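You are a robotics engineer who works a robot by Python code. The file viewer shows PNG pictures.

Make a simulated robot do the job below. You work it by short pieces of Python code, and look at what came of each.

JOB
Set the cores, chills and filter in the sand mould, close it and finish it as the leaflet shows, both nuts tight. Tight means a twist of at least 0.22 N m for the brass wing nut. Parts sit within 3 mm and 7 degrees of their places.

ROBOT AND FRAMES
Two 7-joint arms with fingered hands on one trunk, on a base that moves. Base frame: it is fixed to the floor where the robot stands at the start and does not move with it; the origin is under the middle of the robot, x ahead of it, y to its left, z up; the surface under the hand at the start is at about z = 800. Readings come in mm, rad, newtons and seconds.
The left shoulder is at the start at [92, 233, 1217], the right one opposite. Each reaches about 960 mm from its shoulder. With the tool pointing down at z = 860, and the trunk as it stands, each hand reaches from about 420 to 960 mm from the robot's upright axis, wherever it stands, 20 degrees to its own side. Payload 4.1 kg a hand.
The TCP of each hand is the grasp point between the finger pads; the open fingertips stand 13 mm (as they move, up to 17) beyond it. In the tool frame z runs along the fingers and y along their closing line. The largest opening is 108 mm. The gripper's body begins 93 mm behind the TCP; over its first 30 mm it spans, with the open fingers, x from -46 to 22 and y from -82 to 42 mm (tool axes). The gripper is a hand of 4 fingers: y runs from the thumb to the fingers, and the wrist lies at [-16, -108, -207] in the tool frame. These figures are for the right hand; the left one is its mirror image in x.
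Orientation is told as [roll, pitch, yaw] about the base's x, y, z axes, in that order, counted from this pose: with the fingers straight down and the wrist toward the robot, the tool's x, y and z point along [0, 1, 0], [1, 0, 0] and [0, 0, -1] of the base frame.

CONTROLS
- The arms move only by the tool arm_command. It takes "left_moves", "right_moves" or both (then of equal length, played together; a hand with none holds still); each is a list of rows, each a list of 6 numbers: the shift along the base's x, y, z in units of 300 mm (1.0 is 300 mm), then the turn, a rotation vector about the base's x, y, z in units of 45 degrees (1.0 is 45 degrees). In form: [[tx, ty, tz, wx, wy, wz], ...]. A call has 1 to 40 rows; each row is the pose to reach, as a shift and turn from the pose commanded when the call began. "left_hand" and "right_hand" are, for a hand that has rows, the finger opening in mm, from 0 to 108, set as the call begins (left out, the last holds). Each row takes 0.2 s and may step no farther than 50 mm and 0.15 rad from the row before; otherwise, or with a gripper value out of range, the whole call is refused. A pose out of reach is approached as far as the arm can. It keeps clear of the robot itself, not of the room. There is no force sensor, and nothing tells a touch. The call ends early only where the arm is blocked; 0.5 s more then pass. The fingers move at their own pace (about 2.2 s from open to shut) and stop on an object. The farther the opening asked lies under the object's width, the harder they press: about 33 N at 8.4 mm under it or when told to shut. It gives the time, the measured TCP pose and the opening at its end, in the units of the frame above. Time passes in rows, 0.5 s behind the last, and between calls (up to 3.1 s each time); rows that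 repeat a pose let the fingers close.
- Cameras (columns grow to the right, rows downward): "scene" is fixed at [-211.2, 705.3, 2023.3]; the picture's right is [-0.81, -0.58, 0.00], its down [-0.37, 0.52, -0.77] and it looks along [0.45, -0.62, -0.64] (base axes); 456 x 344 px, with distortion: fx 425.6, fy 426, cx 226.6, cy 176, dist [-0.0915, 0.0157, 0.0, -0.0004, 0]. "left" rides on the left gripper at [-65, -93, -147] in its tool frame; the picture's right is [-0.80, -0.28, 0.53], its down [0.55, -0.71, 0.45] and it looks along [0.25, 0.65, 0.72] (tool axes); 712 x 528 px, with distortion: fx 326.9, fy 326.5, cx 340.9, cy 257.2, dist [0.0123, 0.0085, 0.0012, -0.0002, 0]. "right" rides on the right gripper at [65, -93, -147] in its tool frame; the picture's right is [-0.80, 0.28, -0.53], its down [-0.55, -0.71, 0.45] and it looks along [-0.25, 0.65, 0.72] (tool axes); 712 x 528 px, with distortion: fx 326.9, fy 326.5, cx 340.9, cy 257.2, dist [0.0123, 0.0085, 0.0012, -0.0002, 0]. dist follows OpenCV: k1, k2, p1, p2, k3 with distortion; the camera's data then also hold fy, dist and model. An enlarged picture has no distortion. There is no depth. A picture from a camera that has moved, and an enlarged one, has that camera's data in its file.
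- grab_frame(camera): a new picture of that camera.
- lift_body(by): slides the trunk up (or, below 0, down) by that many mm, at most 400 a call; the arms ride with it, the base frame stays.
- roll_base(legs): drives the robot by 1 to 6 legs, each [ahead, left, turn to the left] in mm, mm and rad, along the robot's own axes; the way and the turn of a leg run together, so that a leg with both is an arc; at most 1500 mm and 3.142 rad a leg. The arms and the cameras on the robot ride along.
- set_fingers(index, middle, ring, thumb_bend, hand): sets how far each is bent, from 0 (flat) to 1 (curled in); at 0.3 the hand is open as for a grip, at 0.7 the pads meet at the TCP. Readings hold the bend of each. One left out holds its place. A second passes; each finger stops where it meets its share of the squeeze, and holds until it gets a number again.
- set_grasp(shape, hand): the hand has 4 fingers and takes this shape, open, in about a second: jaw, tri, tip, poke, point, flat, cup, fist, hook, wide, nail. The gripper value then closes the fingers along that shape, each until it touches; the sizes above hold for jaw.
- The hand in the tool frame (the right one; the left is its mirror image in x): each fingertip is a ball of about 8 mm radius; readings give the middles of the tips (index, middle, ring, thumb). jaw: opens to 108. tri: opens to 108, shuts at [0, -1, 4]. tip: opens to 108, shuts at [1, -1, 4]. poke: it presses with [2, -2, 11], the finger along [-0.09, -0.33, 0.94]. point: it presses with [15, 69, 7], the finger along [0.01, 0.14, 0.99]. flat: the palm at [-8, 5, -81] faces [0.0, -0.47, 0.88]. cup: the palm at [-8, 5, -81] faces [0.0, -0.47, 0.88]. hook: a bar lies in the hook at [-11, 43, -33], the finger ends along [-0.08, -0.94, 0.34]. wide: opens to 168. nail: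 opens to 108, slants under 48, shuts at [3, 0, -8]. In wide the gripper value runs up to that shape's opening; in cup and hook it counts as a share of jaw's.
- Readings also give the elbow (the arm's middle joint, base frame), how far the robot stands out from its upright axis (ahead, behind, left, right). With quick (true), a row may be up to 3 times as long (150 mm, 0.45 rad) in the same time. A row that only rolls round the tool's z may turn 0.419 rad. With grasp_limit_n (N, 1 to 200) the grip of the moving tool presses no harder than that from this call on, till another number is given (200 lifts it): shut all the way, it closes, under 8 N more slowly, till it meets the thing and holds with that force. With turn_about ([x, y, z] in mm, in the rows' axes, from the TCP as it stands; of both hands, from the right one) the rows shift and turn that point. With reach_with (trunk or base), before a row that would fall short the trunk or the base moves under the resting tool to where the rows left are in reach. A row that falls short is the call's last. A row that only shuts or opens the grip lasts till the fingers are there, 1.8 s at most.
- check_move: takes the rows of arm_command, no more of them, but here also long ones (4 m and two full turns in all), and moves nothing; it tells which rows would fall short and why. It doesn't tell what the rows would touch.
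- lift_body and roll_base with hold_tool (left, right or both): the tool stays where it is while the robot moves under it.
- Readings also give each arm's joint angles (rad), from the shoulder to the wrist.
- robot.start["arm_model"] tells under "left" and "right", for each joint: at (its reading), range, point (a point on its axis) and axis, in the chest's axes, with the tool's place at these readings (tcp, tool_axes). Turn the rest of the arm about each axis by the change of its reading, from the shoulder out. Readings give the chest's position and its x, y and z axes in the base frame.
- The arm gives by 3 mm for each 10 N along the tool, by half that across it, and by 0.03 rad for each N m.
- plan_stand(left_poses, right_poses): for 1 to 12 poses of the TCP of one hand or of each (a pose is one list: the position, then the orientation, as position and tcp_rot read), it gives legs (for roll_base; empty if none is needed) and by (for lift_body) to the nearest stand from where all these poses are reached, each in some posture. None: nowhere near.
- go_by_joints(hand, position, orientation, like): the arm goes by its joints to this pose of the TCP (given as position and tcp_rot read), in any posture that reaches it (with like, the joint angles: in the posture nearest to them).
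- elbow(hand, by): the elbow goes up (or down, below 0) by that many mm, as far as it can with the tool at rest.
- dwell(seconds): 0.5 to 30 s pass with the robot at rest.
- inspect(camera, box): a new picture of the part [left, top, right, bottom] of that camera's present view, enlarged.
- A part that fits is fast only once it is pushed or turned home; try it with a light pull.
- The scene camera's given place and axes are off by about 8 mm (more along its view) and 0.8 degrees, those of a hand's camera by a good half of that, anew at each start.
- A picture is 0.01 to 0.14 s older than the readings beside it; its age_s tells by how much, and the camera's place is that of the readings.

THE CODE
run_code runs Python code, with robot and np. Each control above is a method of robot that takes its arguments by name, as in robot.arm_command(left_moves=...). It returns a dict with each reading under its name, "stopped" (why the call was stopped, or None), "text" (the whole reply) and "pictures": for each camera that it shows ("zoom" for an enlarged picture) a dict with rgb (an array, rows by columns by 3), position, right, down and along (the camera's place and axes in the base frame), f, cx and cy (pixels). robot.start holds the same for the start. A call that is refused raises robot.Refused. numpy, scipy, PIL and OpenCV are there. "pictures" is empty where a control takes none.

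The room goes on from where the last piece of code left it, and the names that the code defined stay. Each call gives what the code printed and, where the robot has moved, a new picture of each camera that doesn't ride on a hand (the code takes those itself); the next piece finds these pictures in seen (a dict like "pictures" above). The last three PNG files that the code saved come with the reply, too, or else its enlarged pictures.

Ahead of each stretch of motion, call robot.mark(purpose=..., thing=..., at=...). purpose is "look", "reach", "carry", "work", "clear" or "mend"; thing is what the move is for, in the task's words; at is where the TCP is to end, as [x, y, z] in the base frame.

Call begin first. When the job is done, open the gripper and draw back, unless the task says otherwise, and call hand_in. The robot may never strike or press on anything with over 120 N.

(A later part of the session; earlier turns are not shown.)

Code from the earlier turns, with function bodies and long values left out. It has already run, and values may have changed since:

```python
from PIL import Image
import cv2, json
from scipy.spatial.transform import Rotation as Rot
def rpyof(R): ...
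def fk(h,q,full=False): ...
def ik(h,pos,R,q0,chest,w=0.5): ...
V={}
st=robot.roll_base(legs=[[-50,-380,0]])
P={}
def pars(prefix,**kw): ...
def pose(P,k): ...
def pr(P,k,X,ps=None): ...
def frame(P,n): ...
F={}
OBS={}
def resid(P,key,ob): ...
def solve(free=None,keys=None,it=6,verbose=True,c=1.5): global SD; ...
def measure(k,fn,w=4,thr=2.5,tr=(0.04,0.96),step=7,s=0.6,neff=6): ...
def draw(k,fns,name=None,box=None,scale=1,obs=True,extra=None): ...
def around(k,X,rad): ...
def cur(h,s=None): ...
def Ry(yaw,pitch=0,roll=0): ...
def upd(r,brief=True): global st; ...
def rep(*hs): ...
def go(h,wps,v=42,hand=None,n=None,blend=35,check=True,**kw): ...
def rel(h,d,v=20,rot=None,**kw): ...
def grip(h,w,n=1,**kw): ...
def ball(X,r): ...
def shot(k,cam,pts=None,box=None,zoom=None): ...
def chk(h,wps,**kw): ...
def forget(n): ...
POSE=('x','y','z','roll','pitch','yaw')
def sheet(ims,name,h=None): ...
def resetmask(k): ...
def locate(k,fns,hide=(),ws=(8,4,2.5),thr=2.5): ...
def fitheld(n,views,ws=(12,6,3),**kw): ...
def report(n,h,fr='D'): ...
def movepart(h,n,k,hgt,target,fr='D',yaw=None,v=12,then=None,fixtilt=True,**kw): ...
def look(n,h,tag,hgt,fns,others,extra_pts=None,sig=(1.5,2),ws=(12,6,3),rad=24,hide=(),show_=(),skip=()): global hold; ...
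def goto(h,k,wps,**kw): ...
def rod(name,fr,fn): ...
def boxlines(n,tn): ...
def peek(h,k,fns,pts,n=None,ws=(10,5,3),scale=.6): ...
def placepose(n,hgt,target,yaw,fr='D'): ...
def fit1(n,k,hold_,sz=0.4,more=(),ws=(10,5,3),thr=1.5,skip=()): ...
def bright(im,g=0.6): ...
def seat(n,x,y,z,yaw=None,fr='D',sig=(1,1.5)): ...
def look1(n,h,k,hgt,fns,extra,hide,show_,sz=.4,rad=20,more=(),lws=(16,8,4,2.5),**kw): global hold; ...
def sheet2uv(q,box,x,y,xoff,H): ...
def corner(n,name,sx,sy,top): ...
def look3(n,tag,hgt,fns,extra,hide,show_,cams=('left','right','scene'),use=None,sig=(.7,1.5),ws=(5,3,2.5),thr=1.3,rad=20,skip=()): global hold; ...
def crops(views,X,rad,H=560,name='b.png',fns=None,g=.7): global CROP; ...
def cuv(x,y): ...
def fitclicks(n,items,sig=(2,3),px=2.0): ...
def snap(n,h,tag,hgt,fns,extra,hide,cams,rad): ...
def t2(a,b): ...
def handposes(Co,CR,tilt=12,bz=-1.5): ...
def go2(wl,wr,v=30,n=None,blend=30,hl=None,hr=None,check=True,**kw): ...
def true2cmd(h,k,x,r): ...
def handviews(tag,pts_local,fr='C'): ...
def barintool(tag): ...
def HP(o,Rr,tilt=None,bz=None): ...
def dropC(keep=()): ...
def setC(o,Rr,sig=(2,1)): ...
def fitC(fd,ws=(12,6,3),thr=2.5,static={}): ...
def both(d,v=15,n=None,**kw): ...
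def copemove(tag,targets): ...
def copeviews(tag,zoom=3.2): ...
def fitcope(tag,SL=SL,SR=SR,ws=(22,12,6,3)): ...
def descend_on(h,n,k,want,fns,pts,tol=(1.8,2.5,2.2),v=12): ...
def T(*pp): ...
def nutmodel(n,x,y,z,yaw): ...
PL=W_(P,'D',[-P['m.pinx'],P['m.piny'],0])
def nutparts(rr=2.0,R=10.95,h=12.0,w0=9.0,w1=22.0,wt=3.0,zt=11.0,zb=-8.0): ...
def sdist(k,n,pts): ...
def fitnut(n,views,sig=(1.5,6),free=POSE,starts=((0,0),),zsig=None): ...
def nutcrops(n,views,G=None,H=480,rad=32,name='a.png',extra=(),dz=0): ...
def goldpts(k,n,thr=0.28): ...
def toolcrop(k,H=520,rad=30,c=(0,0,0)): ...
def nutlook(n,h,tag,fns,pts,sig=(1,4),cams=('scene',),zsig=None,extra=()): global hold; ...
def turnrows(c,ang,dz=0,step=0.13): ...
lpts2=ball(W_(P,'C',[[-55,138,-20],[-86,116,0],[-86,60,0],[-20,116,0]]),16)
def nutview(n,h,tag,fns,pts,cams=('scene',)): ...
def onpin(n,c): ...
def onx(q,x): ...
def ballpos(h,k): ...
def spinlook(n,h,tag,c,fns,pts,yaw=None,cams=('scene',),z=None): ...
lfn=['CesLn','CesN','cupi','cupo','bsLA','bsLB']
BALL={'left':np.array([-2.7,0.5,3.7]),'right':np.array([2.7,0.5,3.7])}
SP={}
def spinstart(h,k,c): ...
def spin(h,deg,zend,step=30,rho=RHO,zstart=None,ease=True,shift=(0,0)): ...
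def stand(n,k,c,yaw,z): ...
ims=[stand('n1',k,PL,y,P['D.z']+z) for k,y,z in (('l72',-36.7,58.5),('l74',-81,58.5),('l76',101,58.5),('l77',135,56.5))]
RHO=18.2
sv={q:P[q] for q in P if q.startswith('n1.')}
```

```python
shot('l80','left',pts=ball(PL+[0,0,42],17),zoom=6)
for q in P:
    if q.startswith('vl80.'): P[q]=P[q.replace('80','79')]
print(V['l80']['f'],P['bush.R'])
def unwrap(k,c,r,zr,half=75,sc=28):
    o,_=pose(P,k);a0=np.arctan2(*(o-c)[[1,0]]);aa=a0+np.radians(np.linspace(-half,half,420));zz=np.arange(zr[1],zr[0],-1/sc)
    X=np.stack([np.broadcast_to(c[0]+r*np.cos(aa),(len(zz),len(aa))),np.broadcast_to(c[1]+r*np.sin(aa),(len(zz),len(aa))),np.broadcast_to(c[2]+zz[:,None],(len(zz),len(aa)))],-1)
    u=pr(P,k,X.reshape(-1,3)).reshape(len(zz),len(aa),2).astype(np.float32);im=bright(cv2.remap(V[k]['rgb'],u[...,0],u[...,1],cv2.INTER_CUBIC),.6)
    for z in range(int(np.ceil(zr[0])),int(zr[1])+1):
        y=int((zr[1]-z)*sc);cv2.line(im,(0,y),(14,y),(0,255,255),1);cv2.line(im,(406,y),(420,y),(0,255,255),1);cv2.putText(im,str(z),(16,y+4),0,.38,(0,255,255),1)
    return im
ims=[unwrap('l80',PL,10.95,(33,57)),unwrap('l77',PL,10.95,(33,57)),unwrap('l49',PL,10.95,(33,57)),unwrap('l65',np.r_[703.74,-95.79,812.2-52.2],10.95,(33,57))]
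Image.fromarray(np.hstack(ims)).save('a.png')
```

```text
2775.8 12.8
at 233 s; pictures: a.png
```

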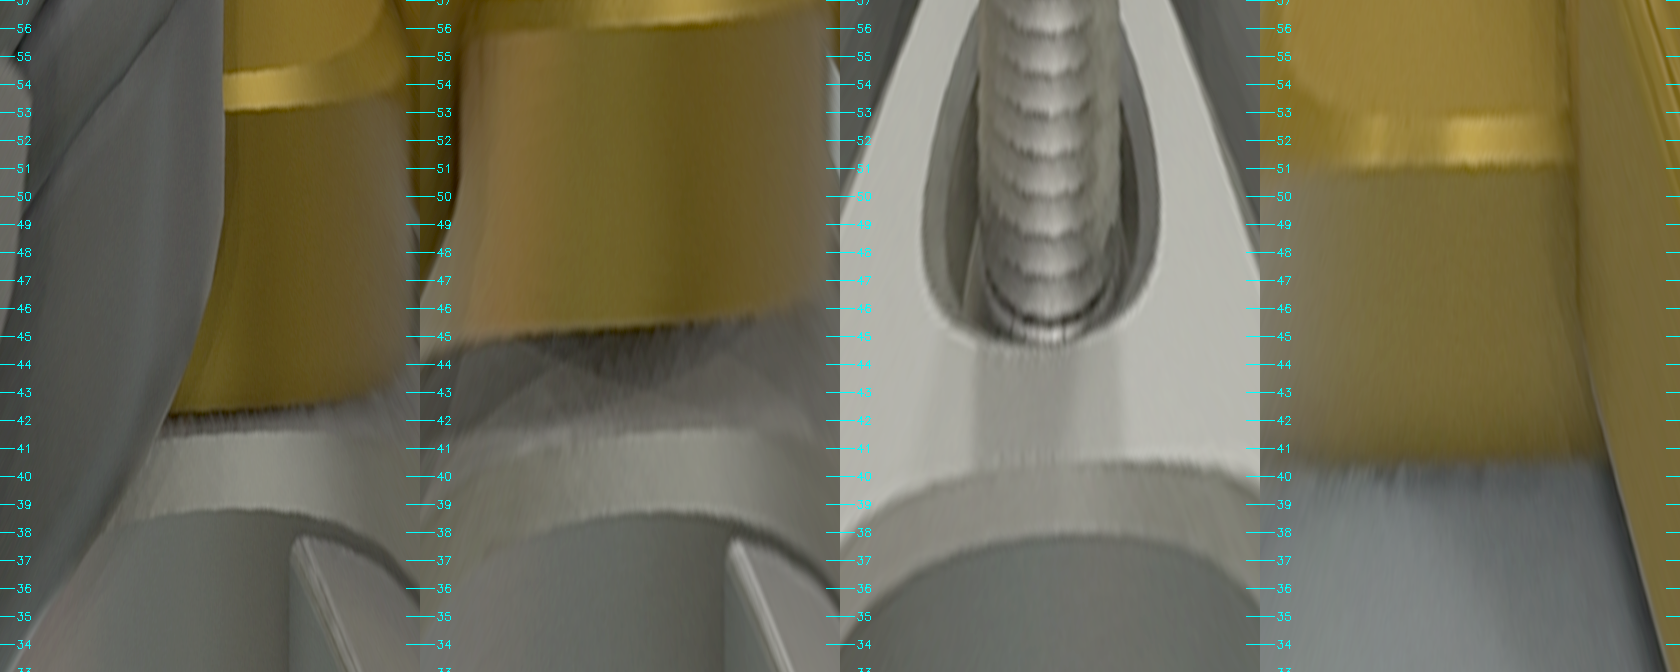

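```python
import inspect as _i
print(rep('left') if False else '')
for h in ('left','right'):
    print(h, np.round(cur(h)[0],1), rpyof(cur(h)[1]))
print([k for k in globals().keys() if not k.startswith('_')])
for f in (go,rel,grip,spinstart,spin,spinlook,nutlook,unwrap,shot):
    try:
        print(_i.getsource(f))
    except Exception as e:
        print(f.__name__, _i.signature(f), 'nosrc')
```

```text
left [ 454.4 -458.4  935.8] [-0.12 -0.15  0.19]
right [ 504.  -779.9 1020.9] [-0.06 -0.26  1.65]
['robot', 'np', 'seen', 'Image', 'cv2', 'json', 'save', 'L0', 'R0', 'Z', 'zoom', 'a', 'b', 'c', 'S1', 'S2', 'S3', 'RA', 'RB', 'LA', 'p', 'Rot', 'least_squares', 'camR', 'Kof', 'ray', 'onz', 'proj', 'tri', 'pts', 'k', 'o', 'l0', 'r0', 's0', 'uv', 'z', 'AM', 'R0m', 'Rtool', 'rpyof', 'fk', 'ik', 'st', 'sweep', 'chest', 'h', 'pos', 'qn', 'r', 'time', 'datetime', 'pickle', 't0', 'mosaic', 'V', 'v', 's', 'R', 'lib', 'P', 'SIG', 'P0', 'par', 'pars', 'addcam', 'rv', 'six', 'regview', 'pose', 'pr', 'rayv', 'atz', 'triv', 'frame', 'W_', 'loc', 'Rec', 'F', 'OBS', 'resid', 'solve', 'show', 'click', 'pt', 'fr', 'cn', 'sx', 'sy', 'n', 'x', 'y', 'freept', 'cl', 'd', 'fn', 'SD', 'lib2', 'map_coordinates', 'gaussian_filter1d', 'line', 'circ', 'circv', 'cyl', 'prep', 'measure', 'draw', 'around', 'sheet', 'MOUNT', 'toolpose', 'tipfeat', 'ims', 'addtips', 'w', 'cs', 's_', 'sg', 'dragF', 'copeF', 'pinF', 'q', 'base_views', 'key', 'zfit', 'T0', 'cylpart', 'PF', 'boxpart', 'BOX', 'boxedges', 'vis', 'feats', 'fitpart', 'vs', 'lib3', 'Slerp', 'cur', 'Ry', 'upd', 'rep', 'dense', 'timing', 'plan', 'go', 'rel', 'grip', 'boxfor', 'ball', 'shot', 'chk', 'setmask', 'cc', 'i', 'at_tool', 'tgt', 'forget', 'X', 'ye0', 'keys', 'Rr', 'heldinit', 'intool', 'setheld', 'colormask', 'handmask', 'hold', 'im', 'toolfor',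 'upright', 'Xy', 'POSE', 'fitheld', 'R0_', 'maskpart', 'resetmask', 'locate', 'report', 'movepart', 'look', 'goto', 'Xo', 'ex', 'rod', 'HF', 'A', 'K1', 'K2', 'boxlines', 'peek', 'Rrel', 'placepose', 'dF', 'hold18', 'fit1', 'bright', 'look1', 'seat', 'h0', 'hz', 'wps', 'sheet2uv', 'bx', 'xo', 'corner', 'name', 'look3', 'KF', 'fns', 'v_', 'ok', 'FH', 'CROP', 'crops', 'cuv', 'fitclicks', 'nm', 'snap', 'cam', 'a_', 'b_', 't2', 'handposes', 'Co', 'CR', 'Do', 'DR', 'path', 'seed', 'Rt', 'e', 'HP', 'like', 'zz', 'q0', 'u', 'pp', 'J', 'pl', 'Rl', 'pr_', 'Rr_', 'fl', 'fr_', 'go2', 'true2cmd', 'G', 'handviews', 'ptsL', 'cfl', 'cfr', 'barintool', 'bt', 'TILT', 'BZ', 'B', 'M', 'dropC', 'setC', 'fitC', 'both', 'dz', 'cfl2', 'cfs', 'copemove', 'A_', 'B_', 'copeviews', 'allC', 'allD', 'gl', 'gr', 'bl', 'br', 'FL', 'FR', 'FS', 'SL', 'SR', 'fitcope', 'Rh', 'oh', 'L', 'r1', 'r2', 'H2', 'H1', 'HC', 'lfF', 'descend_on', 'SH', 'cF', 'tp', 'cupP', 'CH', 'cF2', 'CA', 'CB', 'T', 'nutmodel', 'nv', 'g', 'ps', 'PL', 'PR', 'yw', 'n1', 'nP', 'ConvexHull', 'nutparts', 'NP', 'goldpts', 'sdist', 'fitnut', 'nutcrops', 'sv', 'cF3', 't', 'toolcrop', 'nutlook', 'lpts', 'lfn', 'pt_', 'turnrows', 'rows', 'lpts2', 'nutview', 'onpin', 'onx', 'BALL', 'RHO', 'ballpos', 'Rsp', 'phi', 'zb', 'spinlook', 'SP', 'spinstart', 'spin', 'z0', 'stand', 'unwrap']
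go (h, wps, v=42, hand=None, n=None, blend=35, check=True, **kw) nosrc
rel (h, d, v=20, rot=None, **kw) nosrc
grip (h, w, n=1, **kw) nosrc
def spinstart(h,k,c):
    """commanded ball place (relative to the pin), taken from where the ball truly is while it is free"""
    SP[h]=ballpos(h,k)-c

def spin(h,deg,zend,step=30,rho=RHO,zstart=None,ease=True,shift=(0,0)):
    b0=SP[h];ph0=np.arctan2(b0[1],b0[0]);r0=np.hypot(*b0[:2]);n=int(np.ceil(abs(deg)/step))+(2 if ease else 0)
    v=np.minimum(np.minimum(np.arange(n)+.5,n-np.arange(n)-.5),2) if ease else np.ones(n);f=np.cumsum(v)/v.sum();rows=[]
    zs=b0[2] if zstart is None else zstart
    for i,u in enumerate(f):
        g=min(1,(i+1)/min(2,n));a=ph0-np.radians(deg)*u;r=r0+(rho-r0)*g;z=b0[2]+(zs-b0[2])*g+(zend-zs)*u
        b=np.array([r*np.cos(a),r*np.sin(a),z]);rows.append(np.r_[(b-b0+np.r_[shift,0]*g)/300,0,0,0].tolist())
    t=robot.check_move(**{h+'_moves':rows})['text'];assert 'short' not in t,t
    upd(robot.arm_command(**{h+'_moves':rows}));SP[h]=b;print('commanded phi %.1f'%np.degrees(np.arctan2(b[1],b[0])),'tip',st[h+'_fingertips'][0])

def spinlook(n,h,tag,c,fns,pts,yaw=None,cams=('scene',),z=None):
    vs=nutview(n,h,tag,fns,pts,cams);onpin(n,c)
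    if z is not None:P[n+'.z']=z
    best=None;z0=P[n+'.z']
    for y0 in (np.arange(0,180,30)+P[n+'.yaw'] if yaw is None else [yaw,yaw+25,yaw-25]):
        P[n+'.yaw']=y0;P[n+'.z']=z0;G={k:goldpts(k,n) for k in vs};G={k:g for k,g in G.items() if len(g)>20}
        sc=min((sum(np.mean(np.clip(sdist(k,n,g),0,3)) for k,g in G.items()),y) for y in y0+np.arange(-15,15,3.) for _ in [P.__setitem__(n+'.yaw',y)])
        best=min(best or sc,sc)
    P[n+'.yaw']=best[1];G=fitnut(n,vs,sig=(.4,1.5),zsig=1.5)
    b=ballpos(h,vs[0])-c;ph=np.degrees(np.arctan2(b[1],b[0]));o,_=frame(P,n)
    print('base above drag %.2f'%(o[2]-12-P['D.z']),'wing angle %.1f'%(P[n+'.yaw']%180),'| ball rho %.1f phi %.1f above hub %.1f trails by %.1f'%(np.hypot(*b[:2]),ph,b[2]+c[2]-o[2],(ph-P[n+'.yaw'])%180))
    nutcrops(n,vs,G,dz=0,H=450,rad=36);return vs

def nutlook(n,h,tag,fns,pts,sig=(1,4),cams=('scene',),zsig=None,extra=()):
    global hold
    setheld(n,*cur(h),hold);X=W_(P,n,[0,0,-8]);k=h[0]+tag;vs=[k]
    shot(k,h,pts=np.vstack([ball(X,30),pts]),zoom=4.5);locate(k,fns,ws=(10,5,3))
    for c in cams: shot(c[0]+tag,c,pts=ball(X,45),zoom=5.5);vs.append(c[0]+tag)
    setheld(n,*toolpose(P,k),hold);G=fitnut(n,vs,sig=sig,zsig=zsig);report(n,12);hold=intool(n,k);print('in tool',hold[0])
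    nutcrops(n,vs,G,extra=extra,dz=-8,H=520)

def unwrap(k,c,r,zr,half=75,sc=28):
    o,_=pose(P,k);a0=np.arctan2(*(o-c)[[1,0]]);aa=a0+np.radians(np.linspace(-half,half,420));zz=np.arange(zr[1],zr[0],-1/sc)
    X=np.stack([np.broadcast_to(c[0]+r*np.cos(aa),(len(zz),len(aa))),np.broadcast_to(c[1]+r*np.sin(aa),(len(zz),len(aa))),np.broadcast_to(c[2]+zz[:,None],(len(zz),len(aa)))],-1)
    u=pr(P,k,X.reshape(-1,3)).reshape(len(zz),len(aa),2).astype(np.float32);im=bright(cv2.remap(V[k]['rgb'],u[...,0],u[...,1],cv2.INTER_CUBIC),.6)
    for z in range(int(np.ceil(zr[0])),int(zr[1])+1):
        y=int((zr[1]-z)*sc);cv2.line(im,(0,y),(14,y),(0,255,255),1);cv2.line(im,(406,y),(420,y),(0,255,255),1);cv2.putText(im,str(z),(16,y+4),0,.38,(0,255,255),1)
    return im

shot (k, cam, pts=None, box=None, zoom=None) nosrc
at 233 s; pictures: none, as the robot has not moved
```

```python
print(lfn, np.round(lpts2,1))
print({k:np.round(P[k],2) for k in P if k.startswith('n1') or k.startswith('n2')})
fs=[]
for c in ('scene','left','right'):
    r=robot.grab_frame(camera=c); Image.fromarray(r['pictures'][c]['rgb']).resize((912,688) if c=='scene' else (712,528)).save(f'/tmp/{c}.png')
```

```text
['CesLn', 'CesN', 'cupi', 'cupo', 'bsLA', 'bsLB'] [[ 492.3 -455.5  892.8]
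 [ 462.8 -479.3  912.8]
 [ 466.2 -535.2  912.8]
 [ 528.6 -475.3  912.8]
 [ 460.3 -455.5  892.8]
 [ 430.8 -479.3  912.8]
 [ 434.2 -535.2  912.8]
 [ 496.6 -475.3  912.8]
 [ 476.3 -439.5  892.8]
 [ 446.8 -463.3  912.8]
 [ 450.2 -519.2  912.8]
 [ 512.6 -459.3  912.8]
 [ 476.3 -471.5  892.8]
 [ 446.8 -495.3  912.8]
 [ 450.2 -551.2  912.8]
 [ 512.6 -491.3  912.8]
 [ 476.3 -455.5  908.8]
 [ 446.8 -479.3  928.8]
 [ 450.2 -535.2  928.8]
 [ 512.6 -475.3  928.8]
 [ 476.3 -455.5  876.8]
 [ 446.8 -479.3  896.8]
 [ 450.2 -535.2  896.8]
 [ 512.6 -475.3  896.8]
 [ 487.5 -444.3  892.8]
 [ 458.  -468.1  912.8]
 [ 461.4 -524.   912.8]
 [ 523.8 -464.1  912.8]
 [ 465.1 -444.3  892.8]
 [ 435.6 -468.1  912.8]
 [ 439.  -524.   912.8]
 [ 501.4 -464.1  912.8]
 [ 487.5 -466.7  892.8]
 [ 458.  -490.5  912.8]
 [ 461.4 -546.4  912.8]
 [ 523.8 -486.5  912.8]
 [ 465.1 -466.7  892.8]
 [ 435.6 -490.5  912.8]
 [ 439.  -546.4  912.8]
 [ 501.4 -486.5  912.8]]
{'n1.x': np.float64(475.99), 'n1.y': np.float64(-456.05), 'n1.z': np.float64(926.11), 'n2.x': np.float64(436.8), 'n2.y': np.float64(-103.88), 'n2.z': np.float64(812.31), 'n2.yaw': np.float64(-13.66), 'n2.roll': np.float64(0.0), 'n2.pitch': np.float64(0.0), 'n1.yaw': np.float64(131.38), 'n1.roll': np.float64(-0.07), 'n1.pitch': np.float64(0.99)}
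at 233 s; pictures: scene.png, left.png, right.png
```

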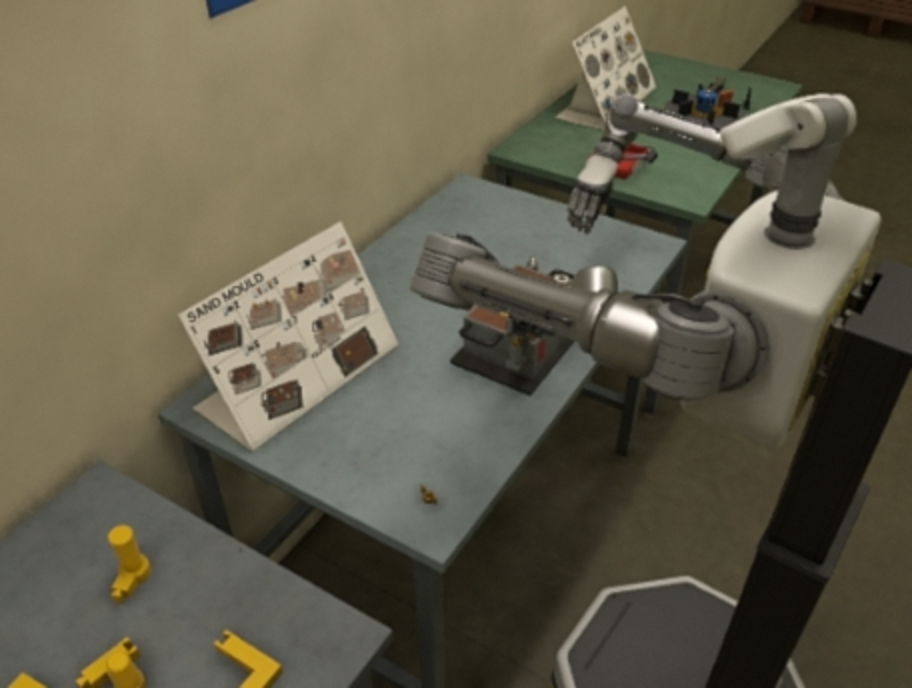

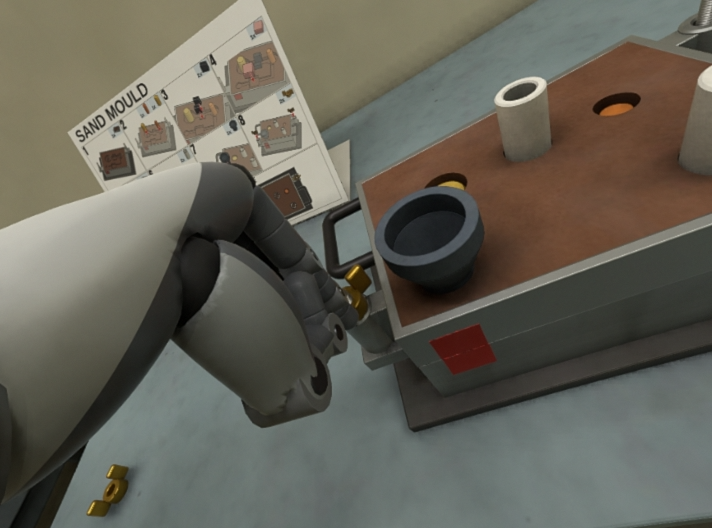

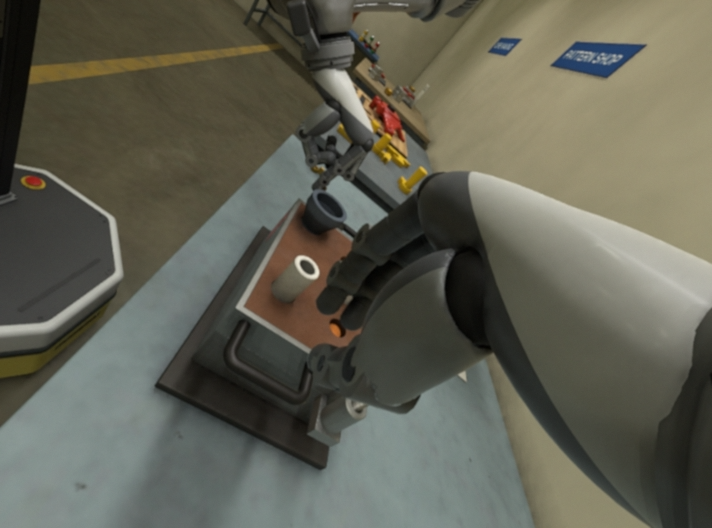

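```python
print({k:v for k,v in st.items() if k.startswith('left') and k not in('text',)})
vs=spinlook('n1','left','90',PL,lfn,lpts2,yaw=131.4)
b0=ballpos('left',vs[0])-PL;a=np.radians(P['n1.yaw']);u=np.array([np.cos(a),np.sin(a),0]);t=np.array([np.sin(a),-np.cos(a),0])
if u@b0<0:u,t=-u,-t
print('ball along wing %.1f, across %.1f'%(u@b0,t@b0),b0)
```

```text
{'left_position': [454.4, -458.4, 935.8], 'left_tcp_rot': [-0.116, -0.147, 0.189], 'left_gripper_width': 0.0, 'left_shape': 'poke', 'left_bend': [0.7, 0.93, 0.95, 1.0], 'left_fingertips': [[-1.5, 2.0, 3.7], [9.8, -4.3, -51.3], [27.2, -6.5, -59.0], [-5.9, -4.1, -44.3]], 'left_joint angles': [1.515, 0.314, -1.96, 2.114, 0.55, -1.616, 2.608], 'left_elbow': [420.4, -160.6, 1279.1], "left joints allow a turn about the tool's z of": [5.934, -0.698]}
l90 edges 110 med 0.41 [ 1.22  0.95 -0.79] [-0.4  -1.29 -0.91]
n1 outline fit 50.6 {'l90': 0.67, 's90': 0.43}
base above drag 41.55 wing angle 131.4 | ball rho 20.2 phi -166.9 above hub 7.4 trails by 61.7
ball along wing 9.6, across -17.8 [-19.64  -4.58  60.93]
at 233 s; pictures: a.png
```

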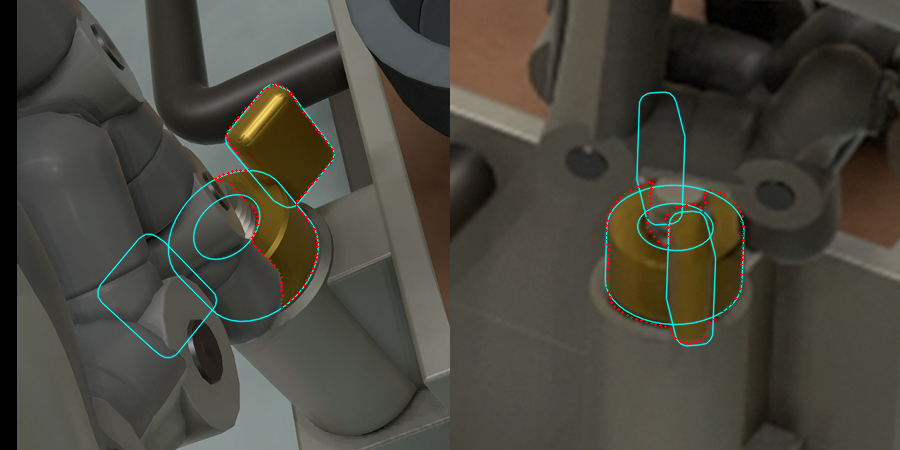

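```python
p0=cur('left')[0].copy();R0c=cur('left')[1].copy()
A_=17.8*u-14*t;B_=17.8*u-9*t;C_=17.8*u-4.5*t
ds=[(x-b0)*[1,1,0] for x in (0.5*(A_+b0),A_,B_,C_)]
robot.mark(purpose='work',thing='left wing nut: check that it is tight',at=(p0+ds[-1]).tolist())
upd(robot.arm_command(left_moves=[np.r_[d/300,0,0,0].tolist() for d in ds]))
lag=p0+ds[-1]-cur('left')[0];print('lag along wing %.1f across %.1f z %.1f'%(lag@u,lag@t,lag[2]),'rot',np.degrees(Rot.from_matrix(cur('left')[1]@R0c.T).as_rotvec()),st['left_fingertips'][0],st['left_bend'],st['stopped'])
vs=spinlook('n1','left','91',PL,lfn,lpts2,yaw=131.4)
b=ballpos('left',vs[0])-PL;print('ball along wing %.1f, across %.1f'%(u@b,t@b),b)
```

```text
left joints allow a turn about the tool's z of: [6.283, -0.698]
lag along wing 0.5 across 2.0 z 0.2 rot [0.02 0.18 0.01] [-2.7, -3.0, 1.8] [0.72, 0.93, 0.95, 1.0] None
l91 edges 130 med 0.9 [ 0.46  0.68 -0.44] [-0.88 -0.14  0.05]
n1 outline fit 61.5 {'l91': 0.62, 's91': 0.29}
base above drag 41.46 wing angle 131.3 | ball rho 18.5 phi 153.7 above hub 7.8 trails by 22.4
ball along wing 17.1, across -7.0 [-16.55   8.19  61.29]
at 234 s; pictures: scene, a.png
```

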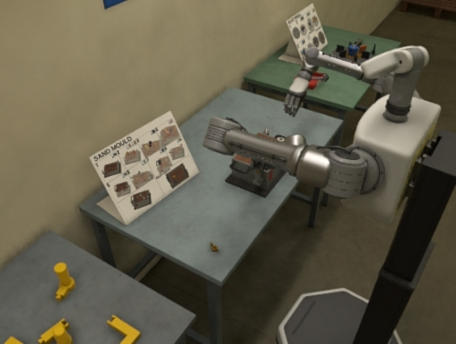

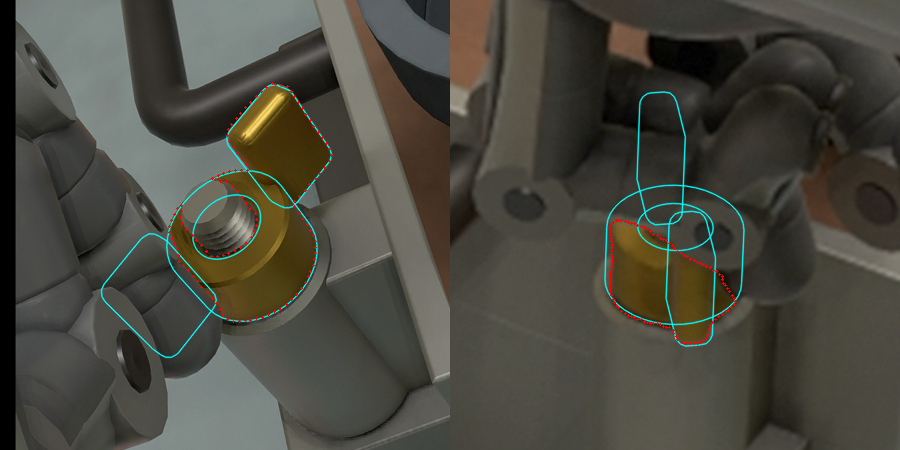

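```python
dsum=ds[-1].copy();d=4*t
robot.mark(purpose='work',thing='left wing nut: tighten',at=(cur('left')[0]+d).tolist())
upd(robot.arm_command(left_moves=[np.r_[d/300,0,0,0].tolist()]));dsum=dsum+d
lag=p0+dsum-cur('left')[0];print('lag along wing %.1f across %.1f z %.1f'%(lag@u,lag@t,lag[2]),'rot',np.degrees(Rot.from_matrix(cur('left')[1]@R0c.T).as_rotvec()),st['left_fingertips'][0],st['left_bend'],st['stopped'])
vs=spinlook('n1','left','92',PL,lfn,lpts2,yaw=131.4)
b=ballpos('left',vs[0])-PL;print('ball along wing %.1f, across %.1f'%(u@b,t@b),b)
```

```text
left joints allow a turn about the tool's z of: [6.283, -0.698]
lag along wing 0.6 across 3.0 z -0.9 rot [ 0.02  0.18 -0.11] [-3.0, -0.3, 2.5] [0.72, 0.93, 0.95, 1.0] None
l92 edges 146 med 0.51 [ 0.94  0.89 -0.63] [-2.43 -1.06 -1.76]
n1 outline fit 59.8 {'l92': 0.61, 's92': 0.3}
base above drag 41.67 wing angle 111.2 | ball rho 17.9 phi 136.9 above hub 6.8 trails by 25.7
ball along wing 17.8, across -1.7 [-13.09  12.24  60.49]
at 235 s; pictures: scene, a.png
```

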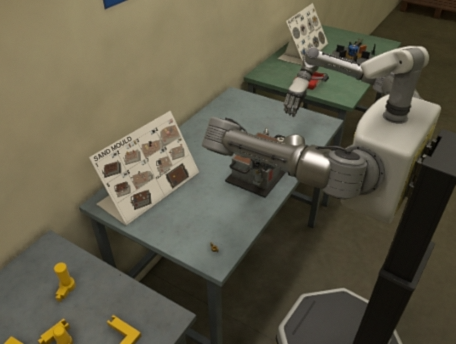

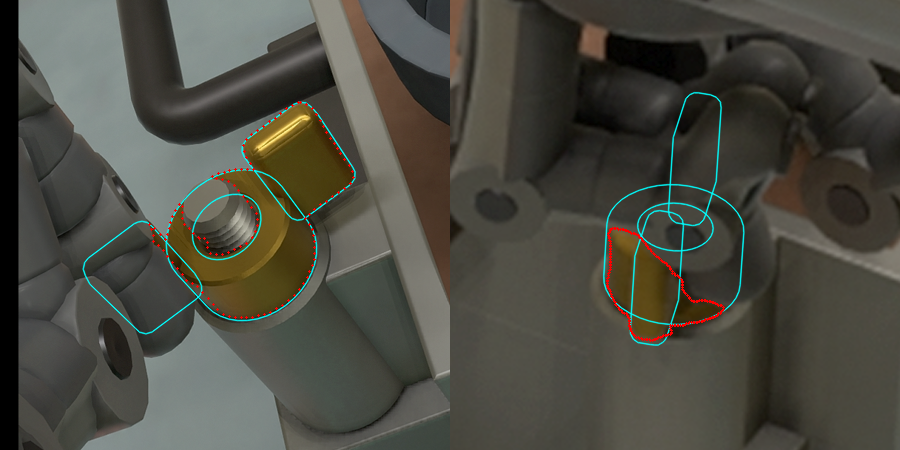

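```python
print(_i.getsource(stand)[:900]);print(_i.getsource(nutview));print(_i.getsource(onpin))
print({k:round(float(P[k]),2) for k in P if k.startswith(('nt.','pt.','pin','bush','bs','thr','C.','D.'))})
print([f for f in F if f.startswith(('bush','bs','pin','thr'))])
shot('l93','left',pts=ball(PL+[0,0,48],26),zoom=6)
Image.fromarray(bright(V['l93']['rgb'],.7)).save('b.png');print(V['l93']['rgb'].shape)
```

```text
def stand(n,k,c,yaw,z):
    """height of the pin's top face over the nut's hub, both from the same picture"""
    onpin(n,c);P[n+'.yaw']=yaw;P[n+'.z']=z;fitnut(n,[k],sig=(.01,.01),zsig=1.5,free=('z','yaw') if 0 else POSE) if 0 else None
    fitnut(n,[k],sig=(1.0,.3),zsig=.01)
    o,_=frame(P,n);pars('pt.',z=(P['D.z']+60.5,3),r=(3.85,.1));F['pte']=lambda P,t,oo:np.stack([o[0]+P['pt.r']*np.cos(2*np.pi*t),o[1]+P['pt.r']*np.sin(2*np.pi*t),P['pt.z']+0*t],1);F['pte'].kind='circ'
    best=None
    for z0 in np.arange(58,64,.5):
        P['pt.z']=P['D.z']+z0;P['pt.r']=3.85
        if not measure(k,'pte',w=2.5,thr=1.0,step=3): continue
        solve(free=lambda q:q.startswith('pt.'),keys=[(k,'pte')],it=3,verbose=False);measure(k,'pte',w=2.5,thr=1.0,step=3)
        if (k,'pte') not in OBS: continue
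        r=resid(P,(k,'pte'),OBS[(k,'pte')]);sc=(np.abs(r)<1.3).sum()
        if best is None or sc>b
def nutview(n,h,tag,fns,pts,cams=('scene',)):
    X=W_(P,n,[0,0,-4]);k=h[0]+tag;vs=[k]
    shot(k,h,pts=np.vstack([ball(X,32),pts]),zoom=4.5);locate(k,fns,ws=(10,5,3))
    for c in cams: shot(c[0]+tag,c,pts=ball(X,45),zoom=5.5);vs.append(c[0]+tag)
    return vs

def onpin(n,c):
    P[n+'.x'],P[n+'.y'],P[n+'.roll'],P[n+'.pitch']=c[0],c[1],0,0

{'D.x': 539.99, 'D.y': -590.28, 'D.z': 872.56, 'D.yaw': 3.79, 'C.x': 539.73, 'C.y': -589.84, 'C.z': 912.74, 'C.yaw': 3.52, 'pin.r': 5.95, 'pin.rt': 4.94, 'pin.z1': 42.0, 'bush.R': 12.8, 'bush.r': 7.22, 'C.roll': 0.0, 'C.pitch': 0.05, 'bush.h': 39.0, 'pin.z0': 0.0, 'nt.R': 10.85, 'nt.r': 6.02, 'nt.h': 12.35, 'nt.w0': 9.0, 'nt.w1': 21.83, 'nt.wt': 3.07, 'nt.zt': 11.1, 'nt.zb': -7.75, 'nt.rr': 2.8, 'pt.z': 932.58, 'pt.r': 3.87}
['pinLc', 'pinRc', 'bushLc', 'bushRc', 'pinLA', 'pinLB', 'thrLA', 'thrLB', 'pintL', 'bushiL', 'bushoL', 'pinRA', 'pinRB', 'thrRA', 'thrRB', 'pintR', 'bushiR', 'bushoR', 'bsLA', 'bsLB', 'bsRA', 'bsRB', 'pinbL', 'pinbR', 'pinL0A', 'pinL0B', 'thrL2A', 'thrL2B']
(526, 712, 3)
at 235 s; pictures: b.png
```

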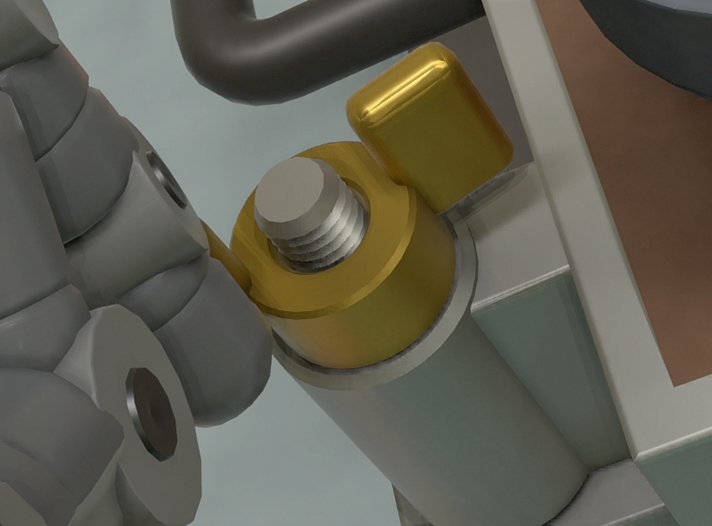

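```python
TG={'left':dict(cmd=b0+dsum,off=p0-b0,tip0=np.array([-1.5,2.0,3.7]))}
def ut(th):
    a=np.radians(th);return np.array([np.cos(a),np.sin(a),0]),np.array([np.sin(a),-np.cos(a),0])
def tighten(n,h,c,th,along,across,tag,fns,pts,nrows=1,dz=0,guess=None,via=None):
    """put the commanded ball at (along, across) in the frame of a wing at angle th"""
    g=TG[h];u,t=ut(th);tgt=along*u+across*t;tgt[2]=g['cmd'][2]+dz;d=tgt-g['cmd']
    rows=[np.r_[d*(i+1)/nrows/300,0,0,0].tolist() for i in range(nrows)]
    upd(robot.arm_command(**{h+'_moves':rows}));g['cmd']=tgt
    lag=g['off']+tgt-cur(h)[0];fl=cur(h)[1]@(np.array(st[h+'_fingertips'][0])-g['tip0'])
    vs=spinlook(n,h,tag,c,fns,pts,yaw=th if guess is None else guess);w=th+(P[n+'.yaw']-th+90)%180-90;u,t=ut(w)
    print('wing %.1f | arm lag along %.1f across %.1f z %.1f | finger flex across %.1f along %.1f | commanded across %.1f'%(w,lag@u,lag@t,lag[2],-fl@t,-fl@u,tgt@t),st['stopped']);return w
robot.mark(purpose='work',thing='left wing nut: tighten',at=(cur('left')[0]+6*ut(105)[1]).tolist())
u,t=ut(111.2);print('now commanded',TG['left']['cmd']@u,TG['left']['cmd']@t)
w=tighten('n1','left',PL,105,18,-2.5,'94',lfn,lpts2,nrows=2)
```

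```text
now commanded 16.530000757004544 -6.62186340643094
left joints allow a turn about the tool's z of: [6.283, -0.698]
l94 edges 138 med 1.97 [0.38 1.04 0.25] [-0.98 -0.03  0.82]
n1 outline fit 61.5 {'l94': 0.58, 's94': 0.32}
base above drag 41.45 wing angle 103.9 | ball rho 17.1 phi 125.0 above hub 7.5 trails by 21.1
wing 103.9 | arm lag along 0.9 across 4.1 z -0.3 | finger flex across 6.4 along 1.3 | commanded across -2.8 None
at 236 s; pictures: scene, a.png
```

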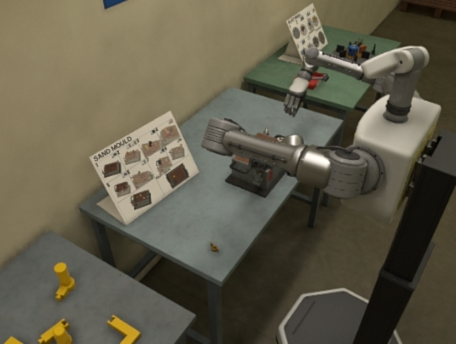

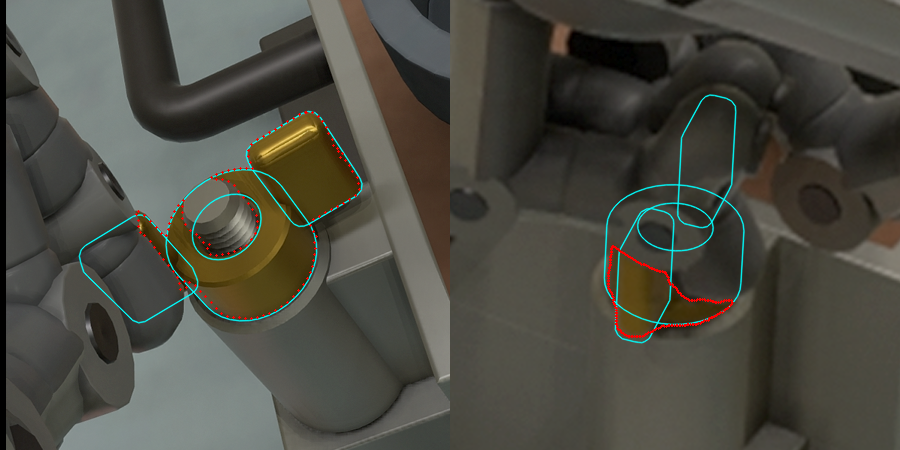

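```python
w=tighten('n1','left',PL,100,18.5,1.0,'95',lfn,lpts2,nrows=2)
print(st['left_fingertips'][0],st['left_bend'])
```

```text
left joints allow a turn about the tool's z of: [6.283, -0.698]
l95 edges 145 med 0.92 [ 0.49  0.62 -0.17] [-0.25  0.02  0.04]
n1 outline fit 65.9 {'l95': 0.51, 's95': 0.36}
base above drag 41.38 wing angle 100.1 | ball rho 17.4 phi 105.0 above hub 6.8 trails by 5.0
wing 100.1 | arm lag along 1.4 across 3.2 z -0.4 | finger flex across 9.5 along 2.8 | commanded across 1.0 None
[-4.7, -7.0, -0.4] [0.74, 0.93, 0.95, 1.0]
at 237 s; pictures: scene, a.png
```

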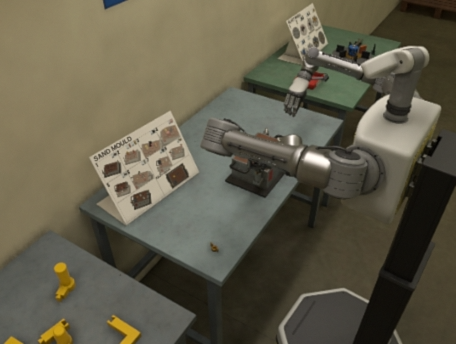

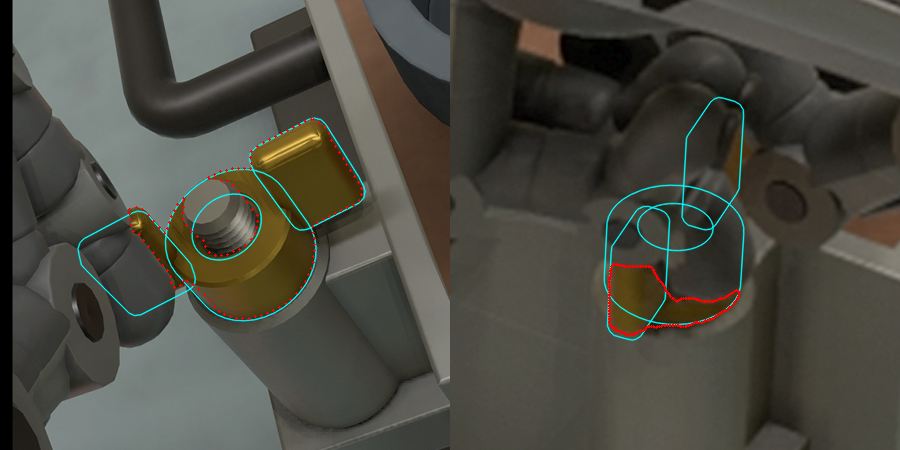

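```python
def tstate(n,h,c,th,tag,fns,pts):
    g=TG[h];lag=g['off']+g['cmd']-cur(h)[0];fl=cur(h)[1]@(np.array(st[h+'_fingertips'][0])-g['tip0'])
    vs=spinlook(n,h,tag,c,fns,pts,yaw=th);w=th+(P[n+'.yaw']-th+90)%180-90;u,t=ut(w)
    print('wing %.1f | arm lag along %.1f across %.1f z %.1f | finger flex across %.1f along %.1f | commanded across %.1f'%(w,lag@u,lag@t,lag[2],-fl@t,-fl@u,g['cmd']@t),st['stopped'],st[h+'_fingertips'][0],st[h+'_bend']);return w
u,t=ut(100);d=1.0*u
upd(robot.arm_command(left_moves=[np.r_[d/300,0,0,0].tolist()]*2,grasp_limit_n=200));TG['left']['cmd']+=d
w=tstate('n1','left',PL,100,'96',lfn,lpts2)
```

```text
left joints allow a turn about the tool's z of: [6.283, -0.698]
l96 edges 35 med 0.79 [-0.15  0.23 -0.69] [-0.38  0.37  0.06]
n1 outline fit 65.6 {'l96': 0.55, 's96': 0.29}
base above drag 41.08 wing angle 97.6 | ball rho 16.9 phi 108.4 above hub 8.4 trails by 10.8
wing 97.6 | arm lag along 1.3 across 3.7 z -0.7 | finger flex across 8.4 along 3.0 | commanded across 0.2 None [-4.5, -6.1, 0.1] [0.74, 0.93, 0.95, 1.0]
at 238 s; pictures: scene, a.png
```

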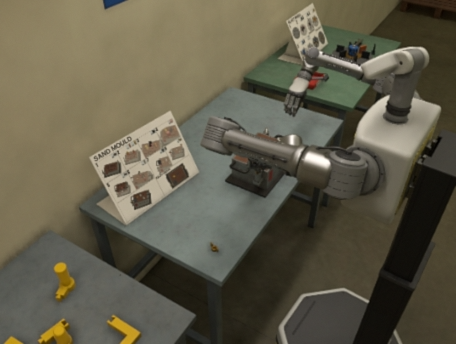

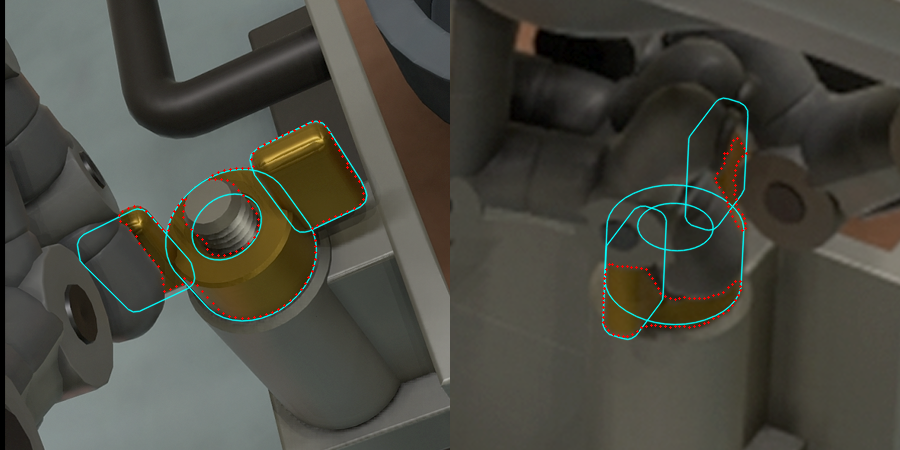

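```python
pa=cur('left')[0].copy();Ra=cur('left')[1].copy();qa=np.array(st['left_joint angles'])
robot.mark(purpose='clear',thing='left wing nut',at=pa.tolist())
upd(robot.set_fingers(index=0.78,hand='left'))
u,t=ut(97.6);d=cur('left')[0]-pa;print('spring: along %.2f across %.2f z %.2f'%(d@u,d@t,d[2]),np.degrees(Rot.from_matrix(cur('left')[1]@Ra.T).as_rotvec()),np.array(st['left_joint angles'])-qa)
w=tstate('n1','left',PL,97.6,'97',lfn,lpts2)
print({k:type(v).__name__ for k,v in V['l97'].items()})
```

```text
spring: along 2.64 across 1.36 z -0.50 [0.06 0.01 0.12] [ 0.  0. -0. -0.  0.  0. -0.]
l97 edges 142 med 0.57 [ 0.67  0.73 -0.71] [-1.6   0.01 -0.83]
n1 outline fit 69.6 {'l97': 0.47, 's97': 0.34}
base above drag 41.76 wing angle 97.6 | ball rho 20.2 phi 99.5 above hub 6.7 trails by 1.9
wing 97.6 | arm lag along -1.4 across 2.4 z -0.2 | finger flex across 10.6 along 4.1 | commanded across 0.2 None [-6.0, -7.7, -4.6] [0.75, 0.93, 0.95, 1.0]
{'position': 'ndarray', 'right': 'ndarray', 'down': 'ndarray', 'along': 'ndarray', 'rgb': 'ndarray', 'f': 'float', 'cx': 'float64', 'cy': 'float64', 'cam': 'str', 'state': 'dict', 'name': 'str', 'R': 'ndarray', 'lin': 'ndarray', 'ok': 'ndarray'}
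at 239 s; pictures: scene, a.png
```

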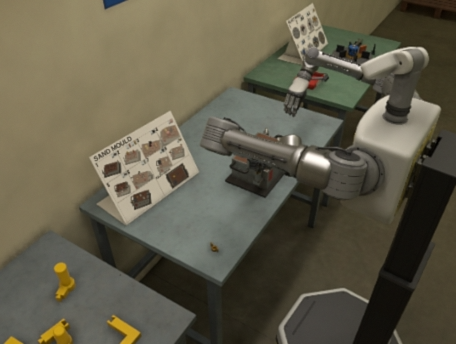

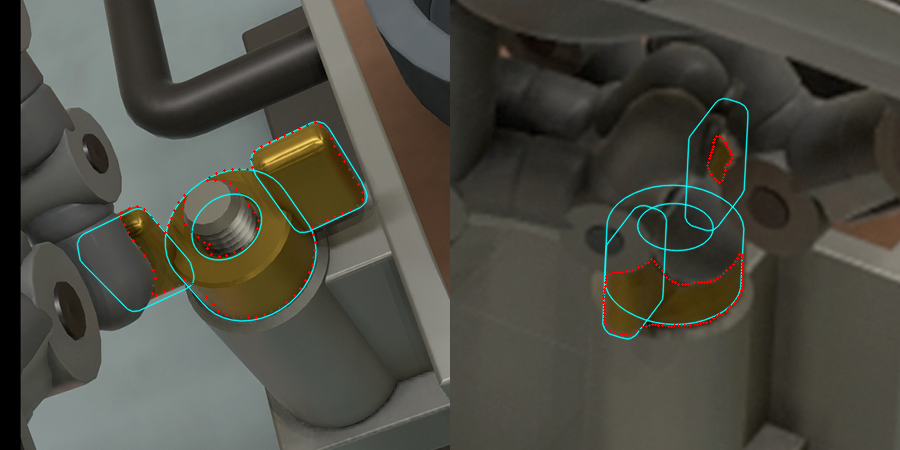

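```python
for k in V:
    if k[0]=='l' and k[1:3].isdigit() and int(k[1:3])>=70:
        s=V[k]['state']
        try: print(k,s.get('left_shape'),s.get('left_position'),s.get('left_tcp_rot'),s.get('left_fingertips')[0],s.get('left_fingertips')[3],s.get('left_bend'),s.get('left_gripper_width'))
        except Exception as e: print(k,list(s)[:8])
print(st['left_fingertips'])
shot('l98','left',pts=ball(PL+[0,8,58],40),zoom=4)
Image.fromarray(bright(V['l98']['rgb'],.7)).save('b.png')
shot('r98','right',pts=ball(PL+[0,0,80],70),zoom=5)
Image.fromarray(bright(V['r98']['rgb'],.7)).save('c.png')
```

```text
l70 tri [476.1, -456.1, 940.4] [-0.022, -0.051, 0.837] [-8.8, 16.7, 4.3] [-0.3, -17.4, 2.8] [0.64, 0.65, 0.96, 0.64] 16.1
l71 tri [476.2, -457.2, 933.8] [-0.021, -0.05, 0.836] [-8.8, 16.7, 4.3] [-0.3, -17.4, 2.8] [0.64, 0.65, 0.96, 0.64] 16.1
l72 tri [475.6, -455.8, 929.8] [-0.021, -0.05, 0.836] [-8.8, 16.7, 4.3] [-0.3, -17.4, 2.8] [0.64, 0.65, 0.97, 0.64] 16.5
l73 tri [475.1, -454.7, 928.3] [-0.027, -0.051, -0.382] [-9.8, 16.8, 5.1] [-0.3, -17.4, 2.8] [0.63, 0.64, 0.96, 0.64] 15.6
l74 poke [475.4, -448.3, 975.4] [-0.023, -0.05, -0.382] [-2.4, 5.9, 5.1] [-7.2, -0.1, -43.4] [0.68, 0.9, 0.92, 1.0] 0.0
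l75 poke [475.4, -448.3, 975.4] [-0.023, -0.05, -0.382] [-2.4, 5.9, 5.1] [-7.2, -0.1, -43.4] [0.68, 0.9, 0.92, 1.0] 0.0
l76 poke [450.8, -451.7, 943.8] [-0.112, -0.147, 0.188] [-3.0, 0.3, 2.6] [-5.9, -2.7, -44.4] [0.71, 0.93, 0.95, 1.0] 0.0
l77 poke [456.1, -445.5, 939.6] [-0.114, -0.147, 0.188] [-3.5, -2.8, 2.5] [-5.9, -4.1, -44.3] [0.72, 0.93, 0.95, 1.0] 0.0
l78 poke [465.8, -450.9, 936.2] [-0.138, -0.153, 0.169] [-3.5, -2.8, 2.5] [-5.9, -4.1, -44.3] [0.71, 0.93, 0.95, 1.0] 0.0
l79 poke [454.4, -458.4, 935.8] [-0.116, -0.147, 0.189] [-1.5, 2.0, 3.7] [-5.9, -4.1, -44.3] [0.7, 0.93, 0.95, 1.0] 0.0
l80 poke [454.4, -458.4, 935.8] [-0.116, -0.147, 0.189] [-1.5, 2.0, 3.7] [-5.9, -4.1, -44.3] [0.7, 0.93, 0.95, 1.0] 0.0
l90 poke [454.4, -458.4, 935.8] [-0.116, -0.147, 0.189] [-1.5, 2.0, 3.7] [-5.9, -4.1, -44.3] [0.7, 0.93, 0.95, 1.0] 0.0
l91 poke [457.7, -445.1, 935.6] [-0.115, -0.144, 0.189] [-2.7, -3.0, 1.8] [-5.9, -4.1, -44.3] [0.72, 0.93, 0.95, 1.0] 0.0
l92 poke [460.0, -443.2, 936.7] [-0.115, -0.144, 0.187] [-3.0, -0.3, 2.5] [-5.9, -4.1, -44.3] [0.72, 0.93, 0.95, 1.0] 0.0
l93 poke [460.0, -443.2, 936.7] [-0.115, -0.144, 0.187] [-3.0, -0.3, 2.5] [-5.9, -4.1, -44.3] [0.72, 0.93, 0.95, 1.0] 0.0
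l94 poke [463.2, -438.9, 936.1] [-0.115, -0.144, 0.187] [-3.5, -3.9, 0.7] [-5.9, -4.1, -44.3] [0.73, 0.93, 0.95, 1.0] 0.0
l95 poke [468.9, -437.4, 936.2] [-0.115, -0.144, 0.187] [-4.7, -7.0, -0.4] [-5.9, -4.1, -44.3] [0.74, 0.93, 0.95, 1.0] 0.0
l96 poke [468.1, -436.2, 936.5] [-0.115, -0.144, 0.187] [-4.5, -6.1, 0.1] [-5.9, -4.1, -44.3] [0.74, 0.93, 0.95, 1.0] 0.0
l97 fingers [469.1, -433.4, 936.0] [-0.114, -0.144, 0.189] [-6.0, -7.7, -4.6] [-5.9, -4.1, -44.3] [0.75, 0.93, 0.95, 1.0] 25.7
[[-6.0, -7.7, -4.6], [9.8, -4.3, -51.3], [27.2, -6.5, -59.0], [-5.9, -4.1, -44.3]]
at 239 s; pictures: b.png, c.png
```

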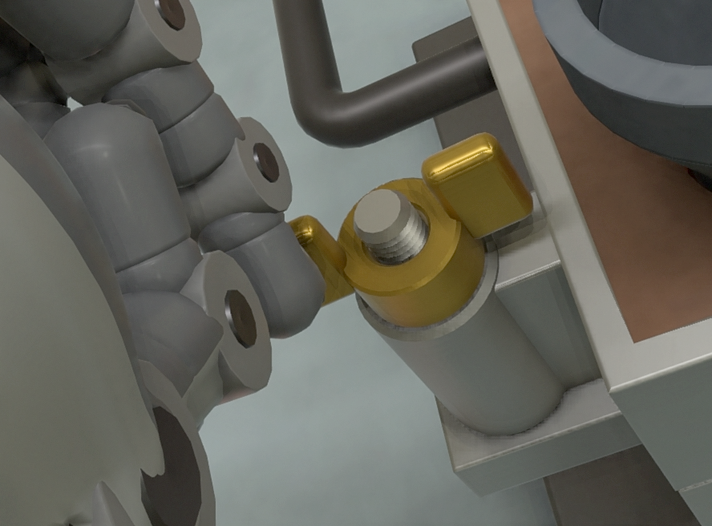

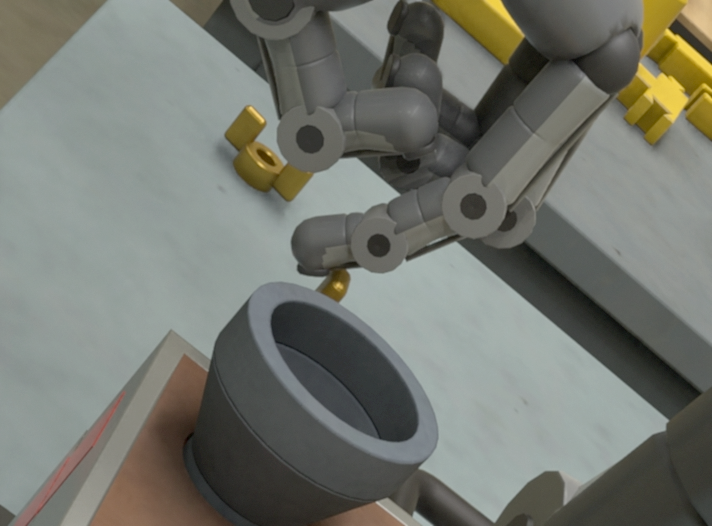

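```python
Rs2=Ry(-88,-20);u,t=ut(97.6);HUB=925.0
bT=np.r_[(PL+17.5*u-16*t)[:2],HUB+26];pT=bT-Rs2@BALL['left'];p,R=cur('left')
print(pT,p)
wps=[(p-4*t+[0,0,9],R),(p-7*t+[0,0,20],R),(pT,Rs2)]
print(chk('left',wps+[(pT+[0,0,-22],Rs2),(pT+[25,0,-22],Rs2)]))
print(robot.check_move(left_moves=[np.r_[(pT-p)/300,Rot.from_matrix(Rs2@R.T).as_rotvec()/(np.pi/4)].tolist()])['text'])
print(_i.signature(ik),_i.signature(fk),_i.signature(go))
```

```text
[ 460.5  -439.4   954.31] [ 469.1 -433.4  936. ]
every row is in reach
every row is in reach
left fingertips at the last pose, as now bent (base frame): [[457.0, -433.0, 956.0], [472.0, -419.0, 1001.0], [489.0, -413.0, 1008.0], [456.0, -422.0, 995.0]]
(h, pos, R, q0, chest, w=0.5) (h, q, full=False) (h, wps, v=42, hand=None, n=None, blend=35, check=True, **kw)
at 239 s; pictures: scene
```

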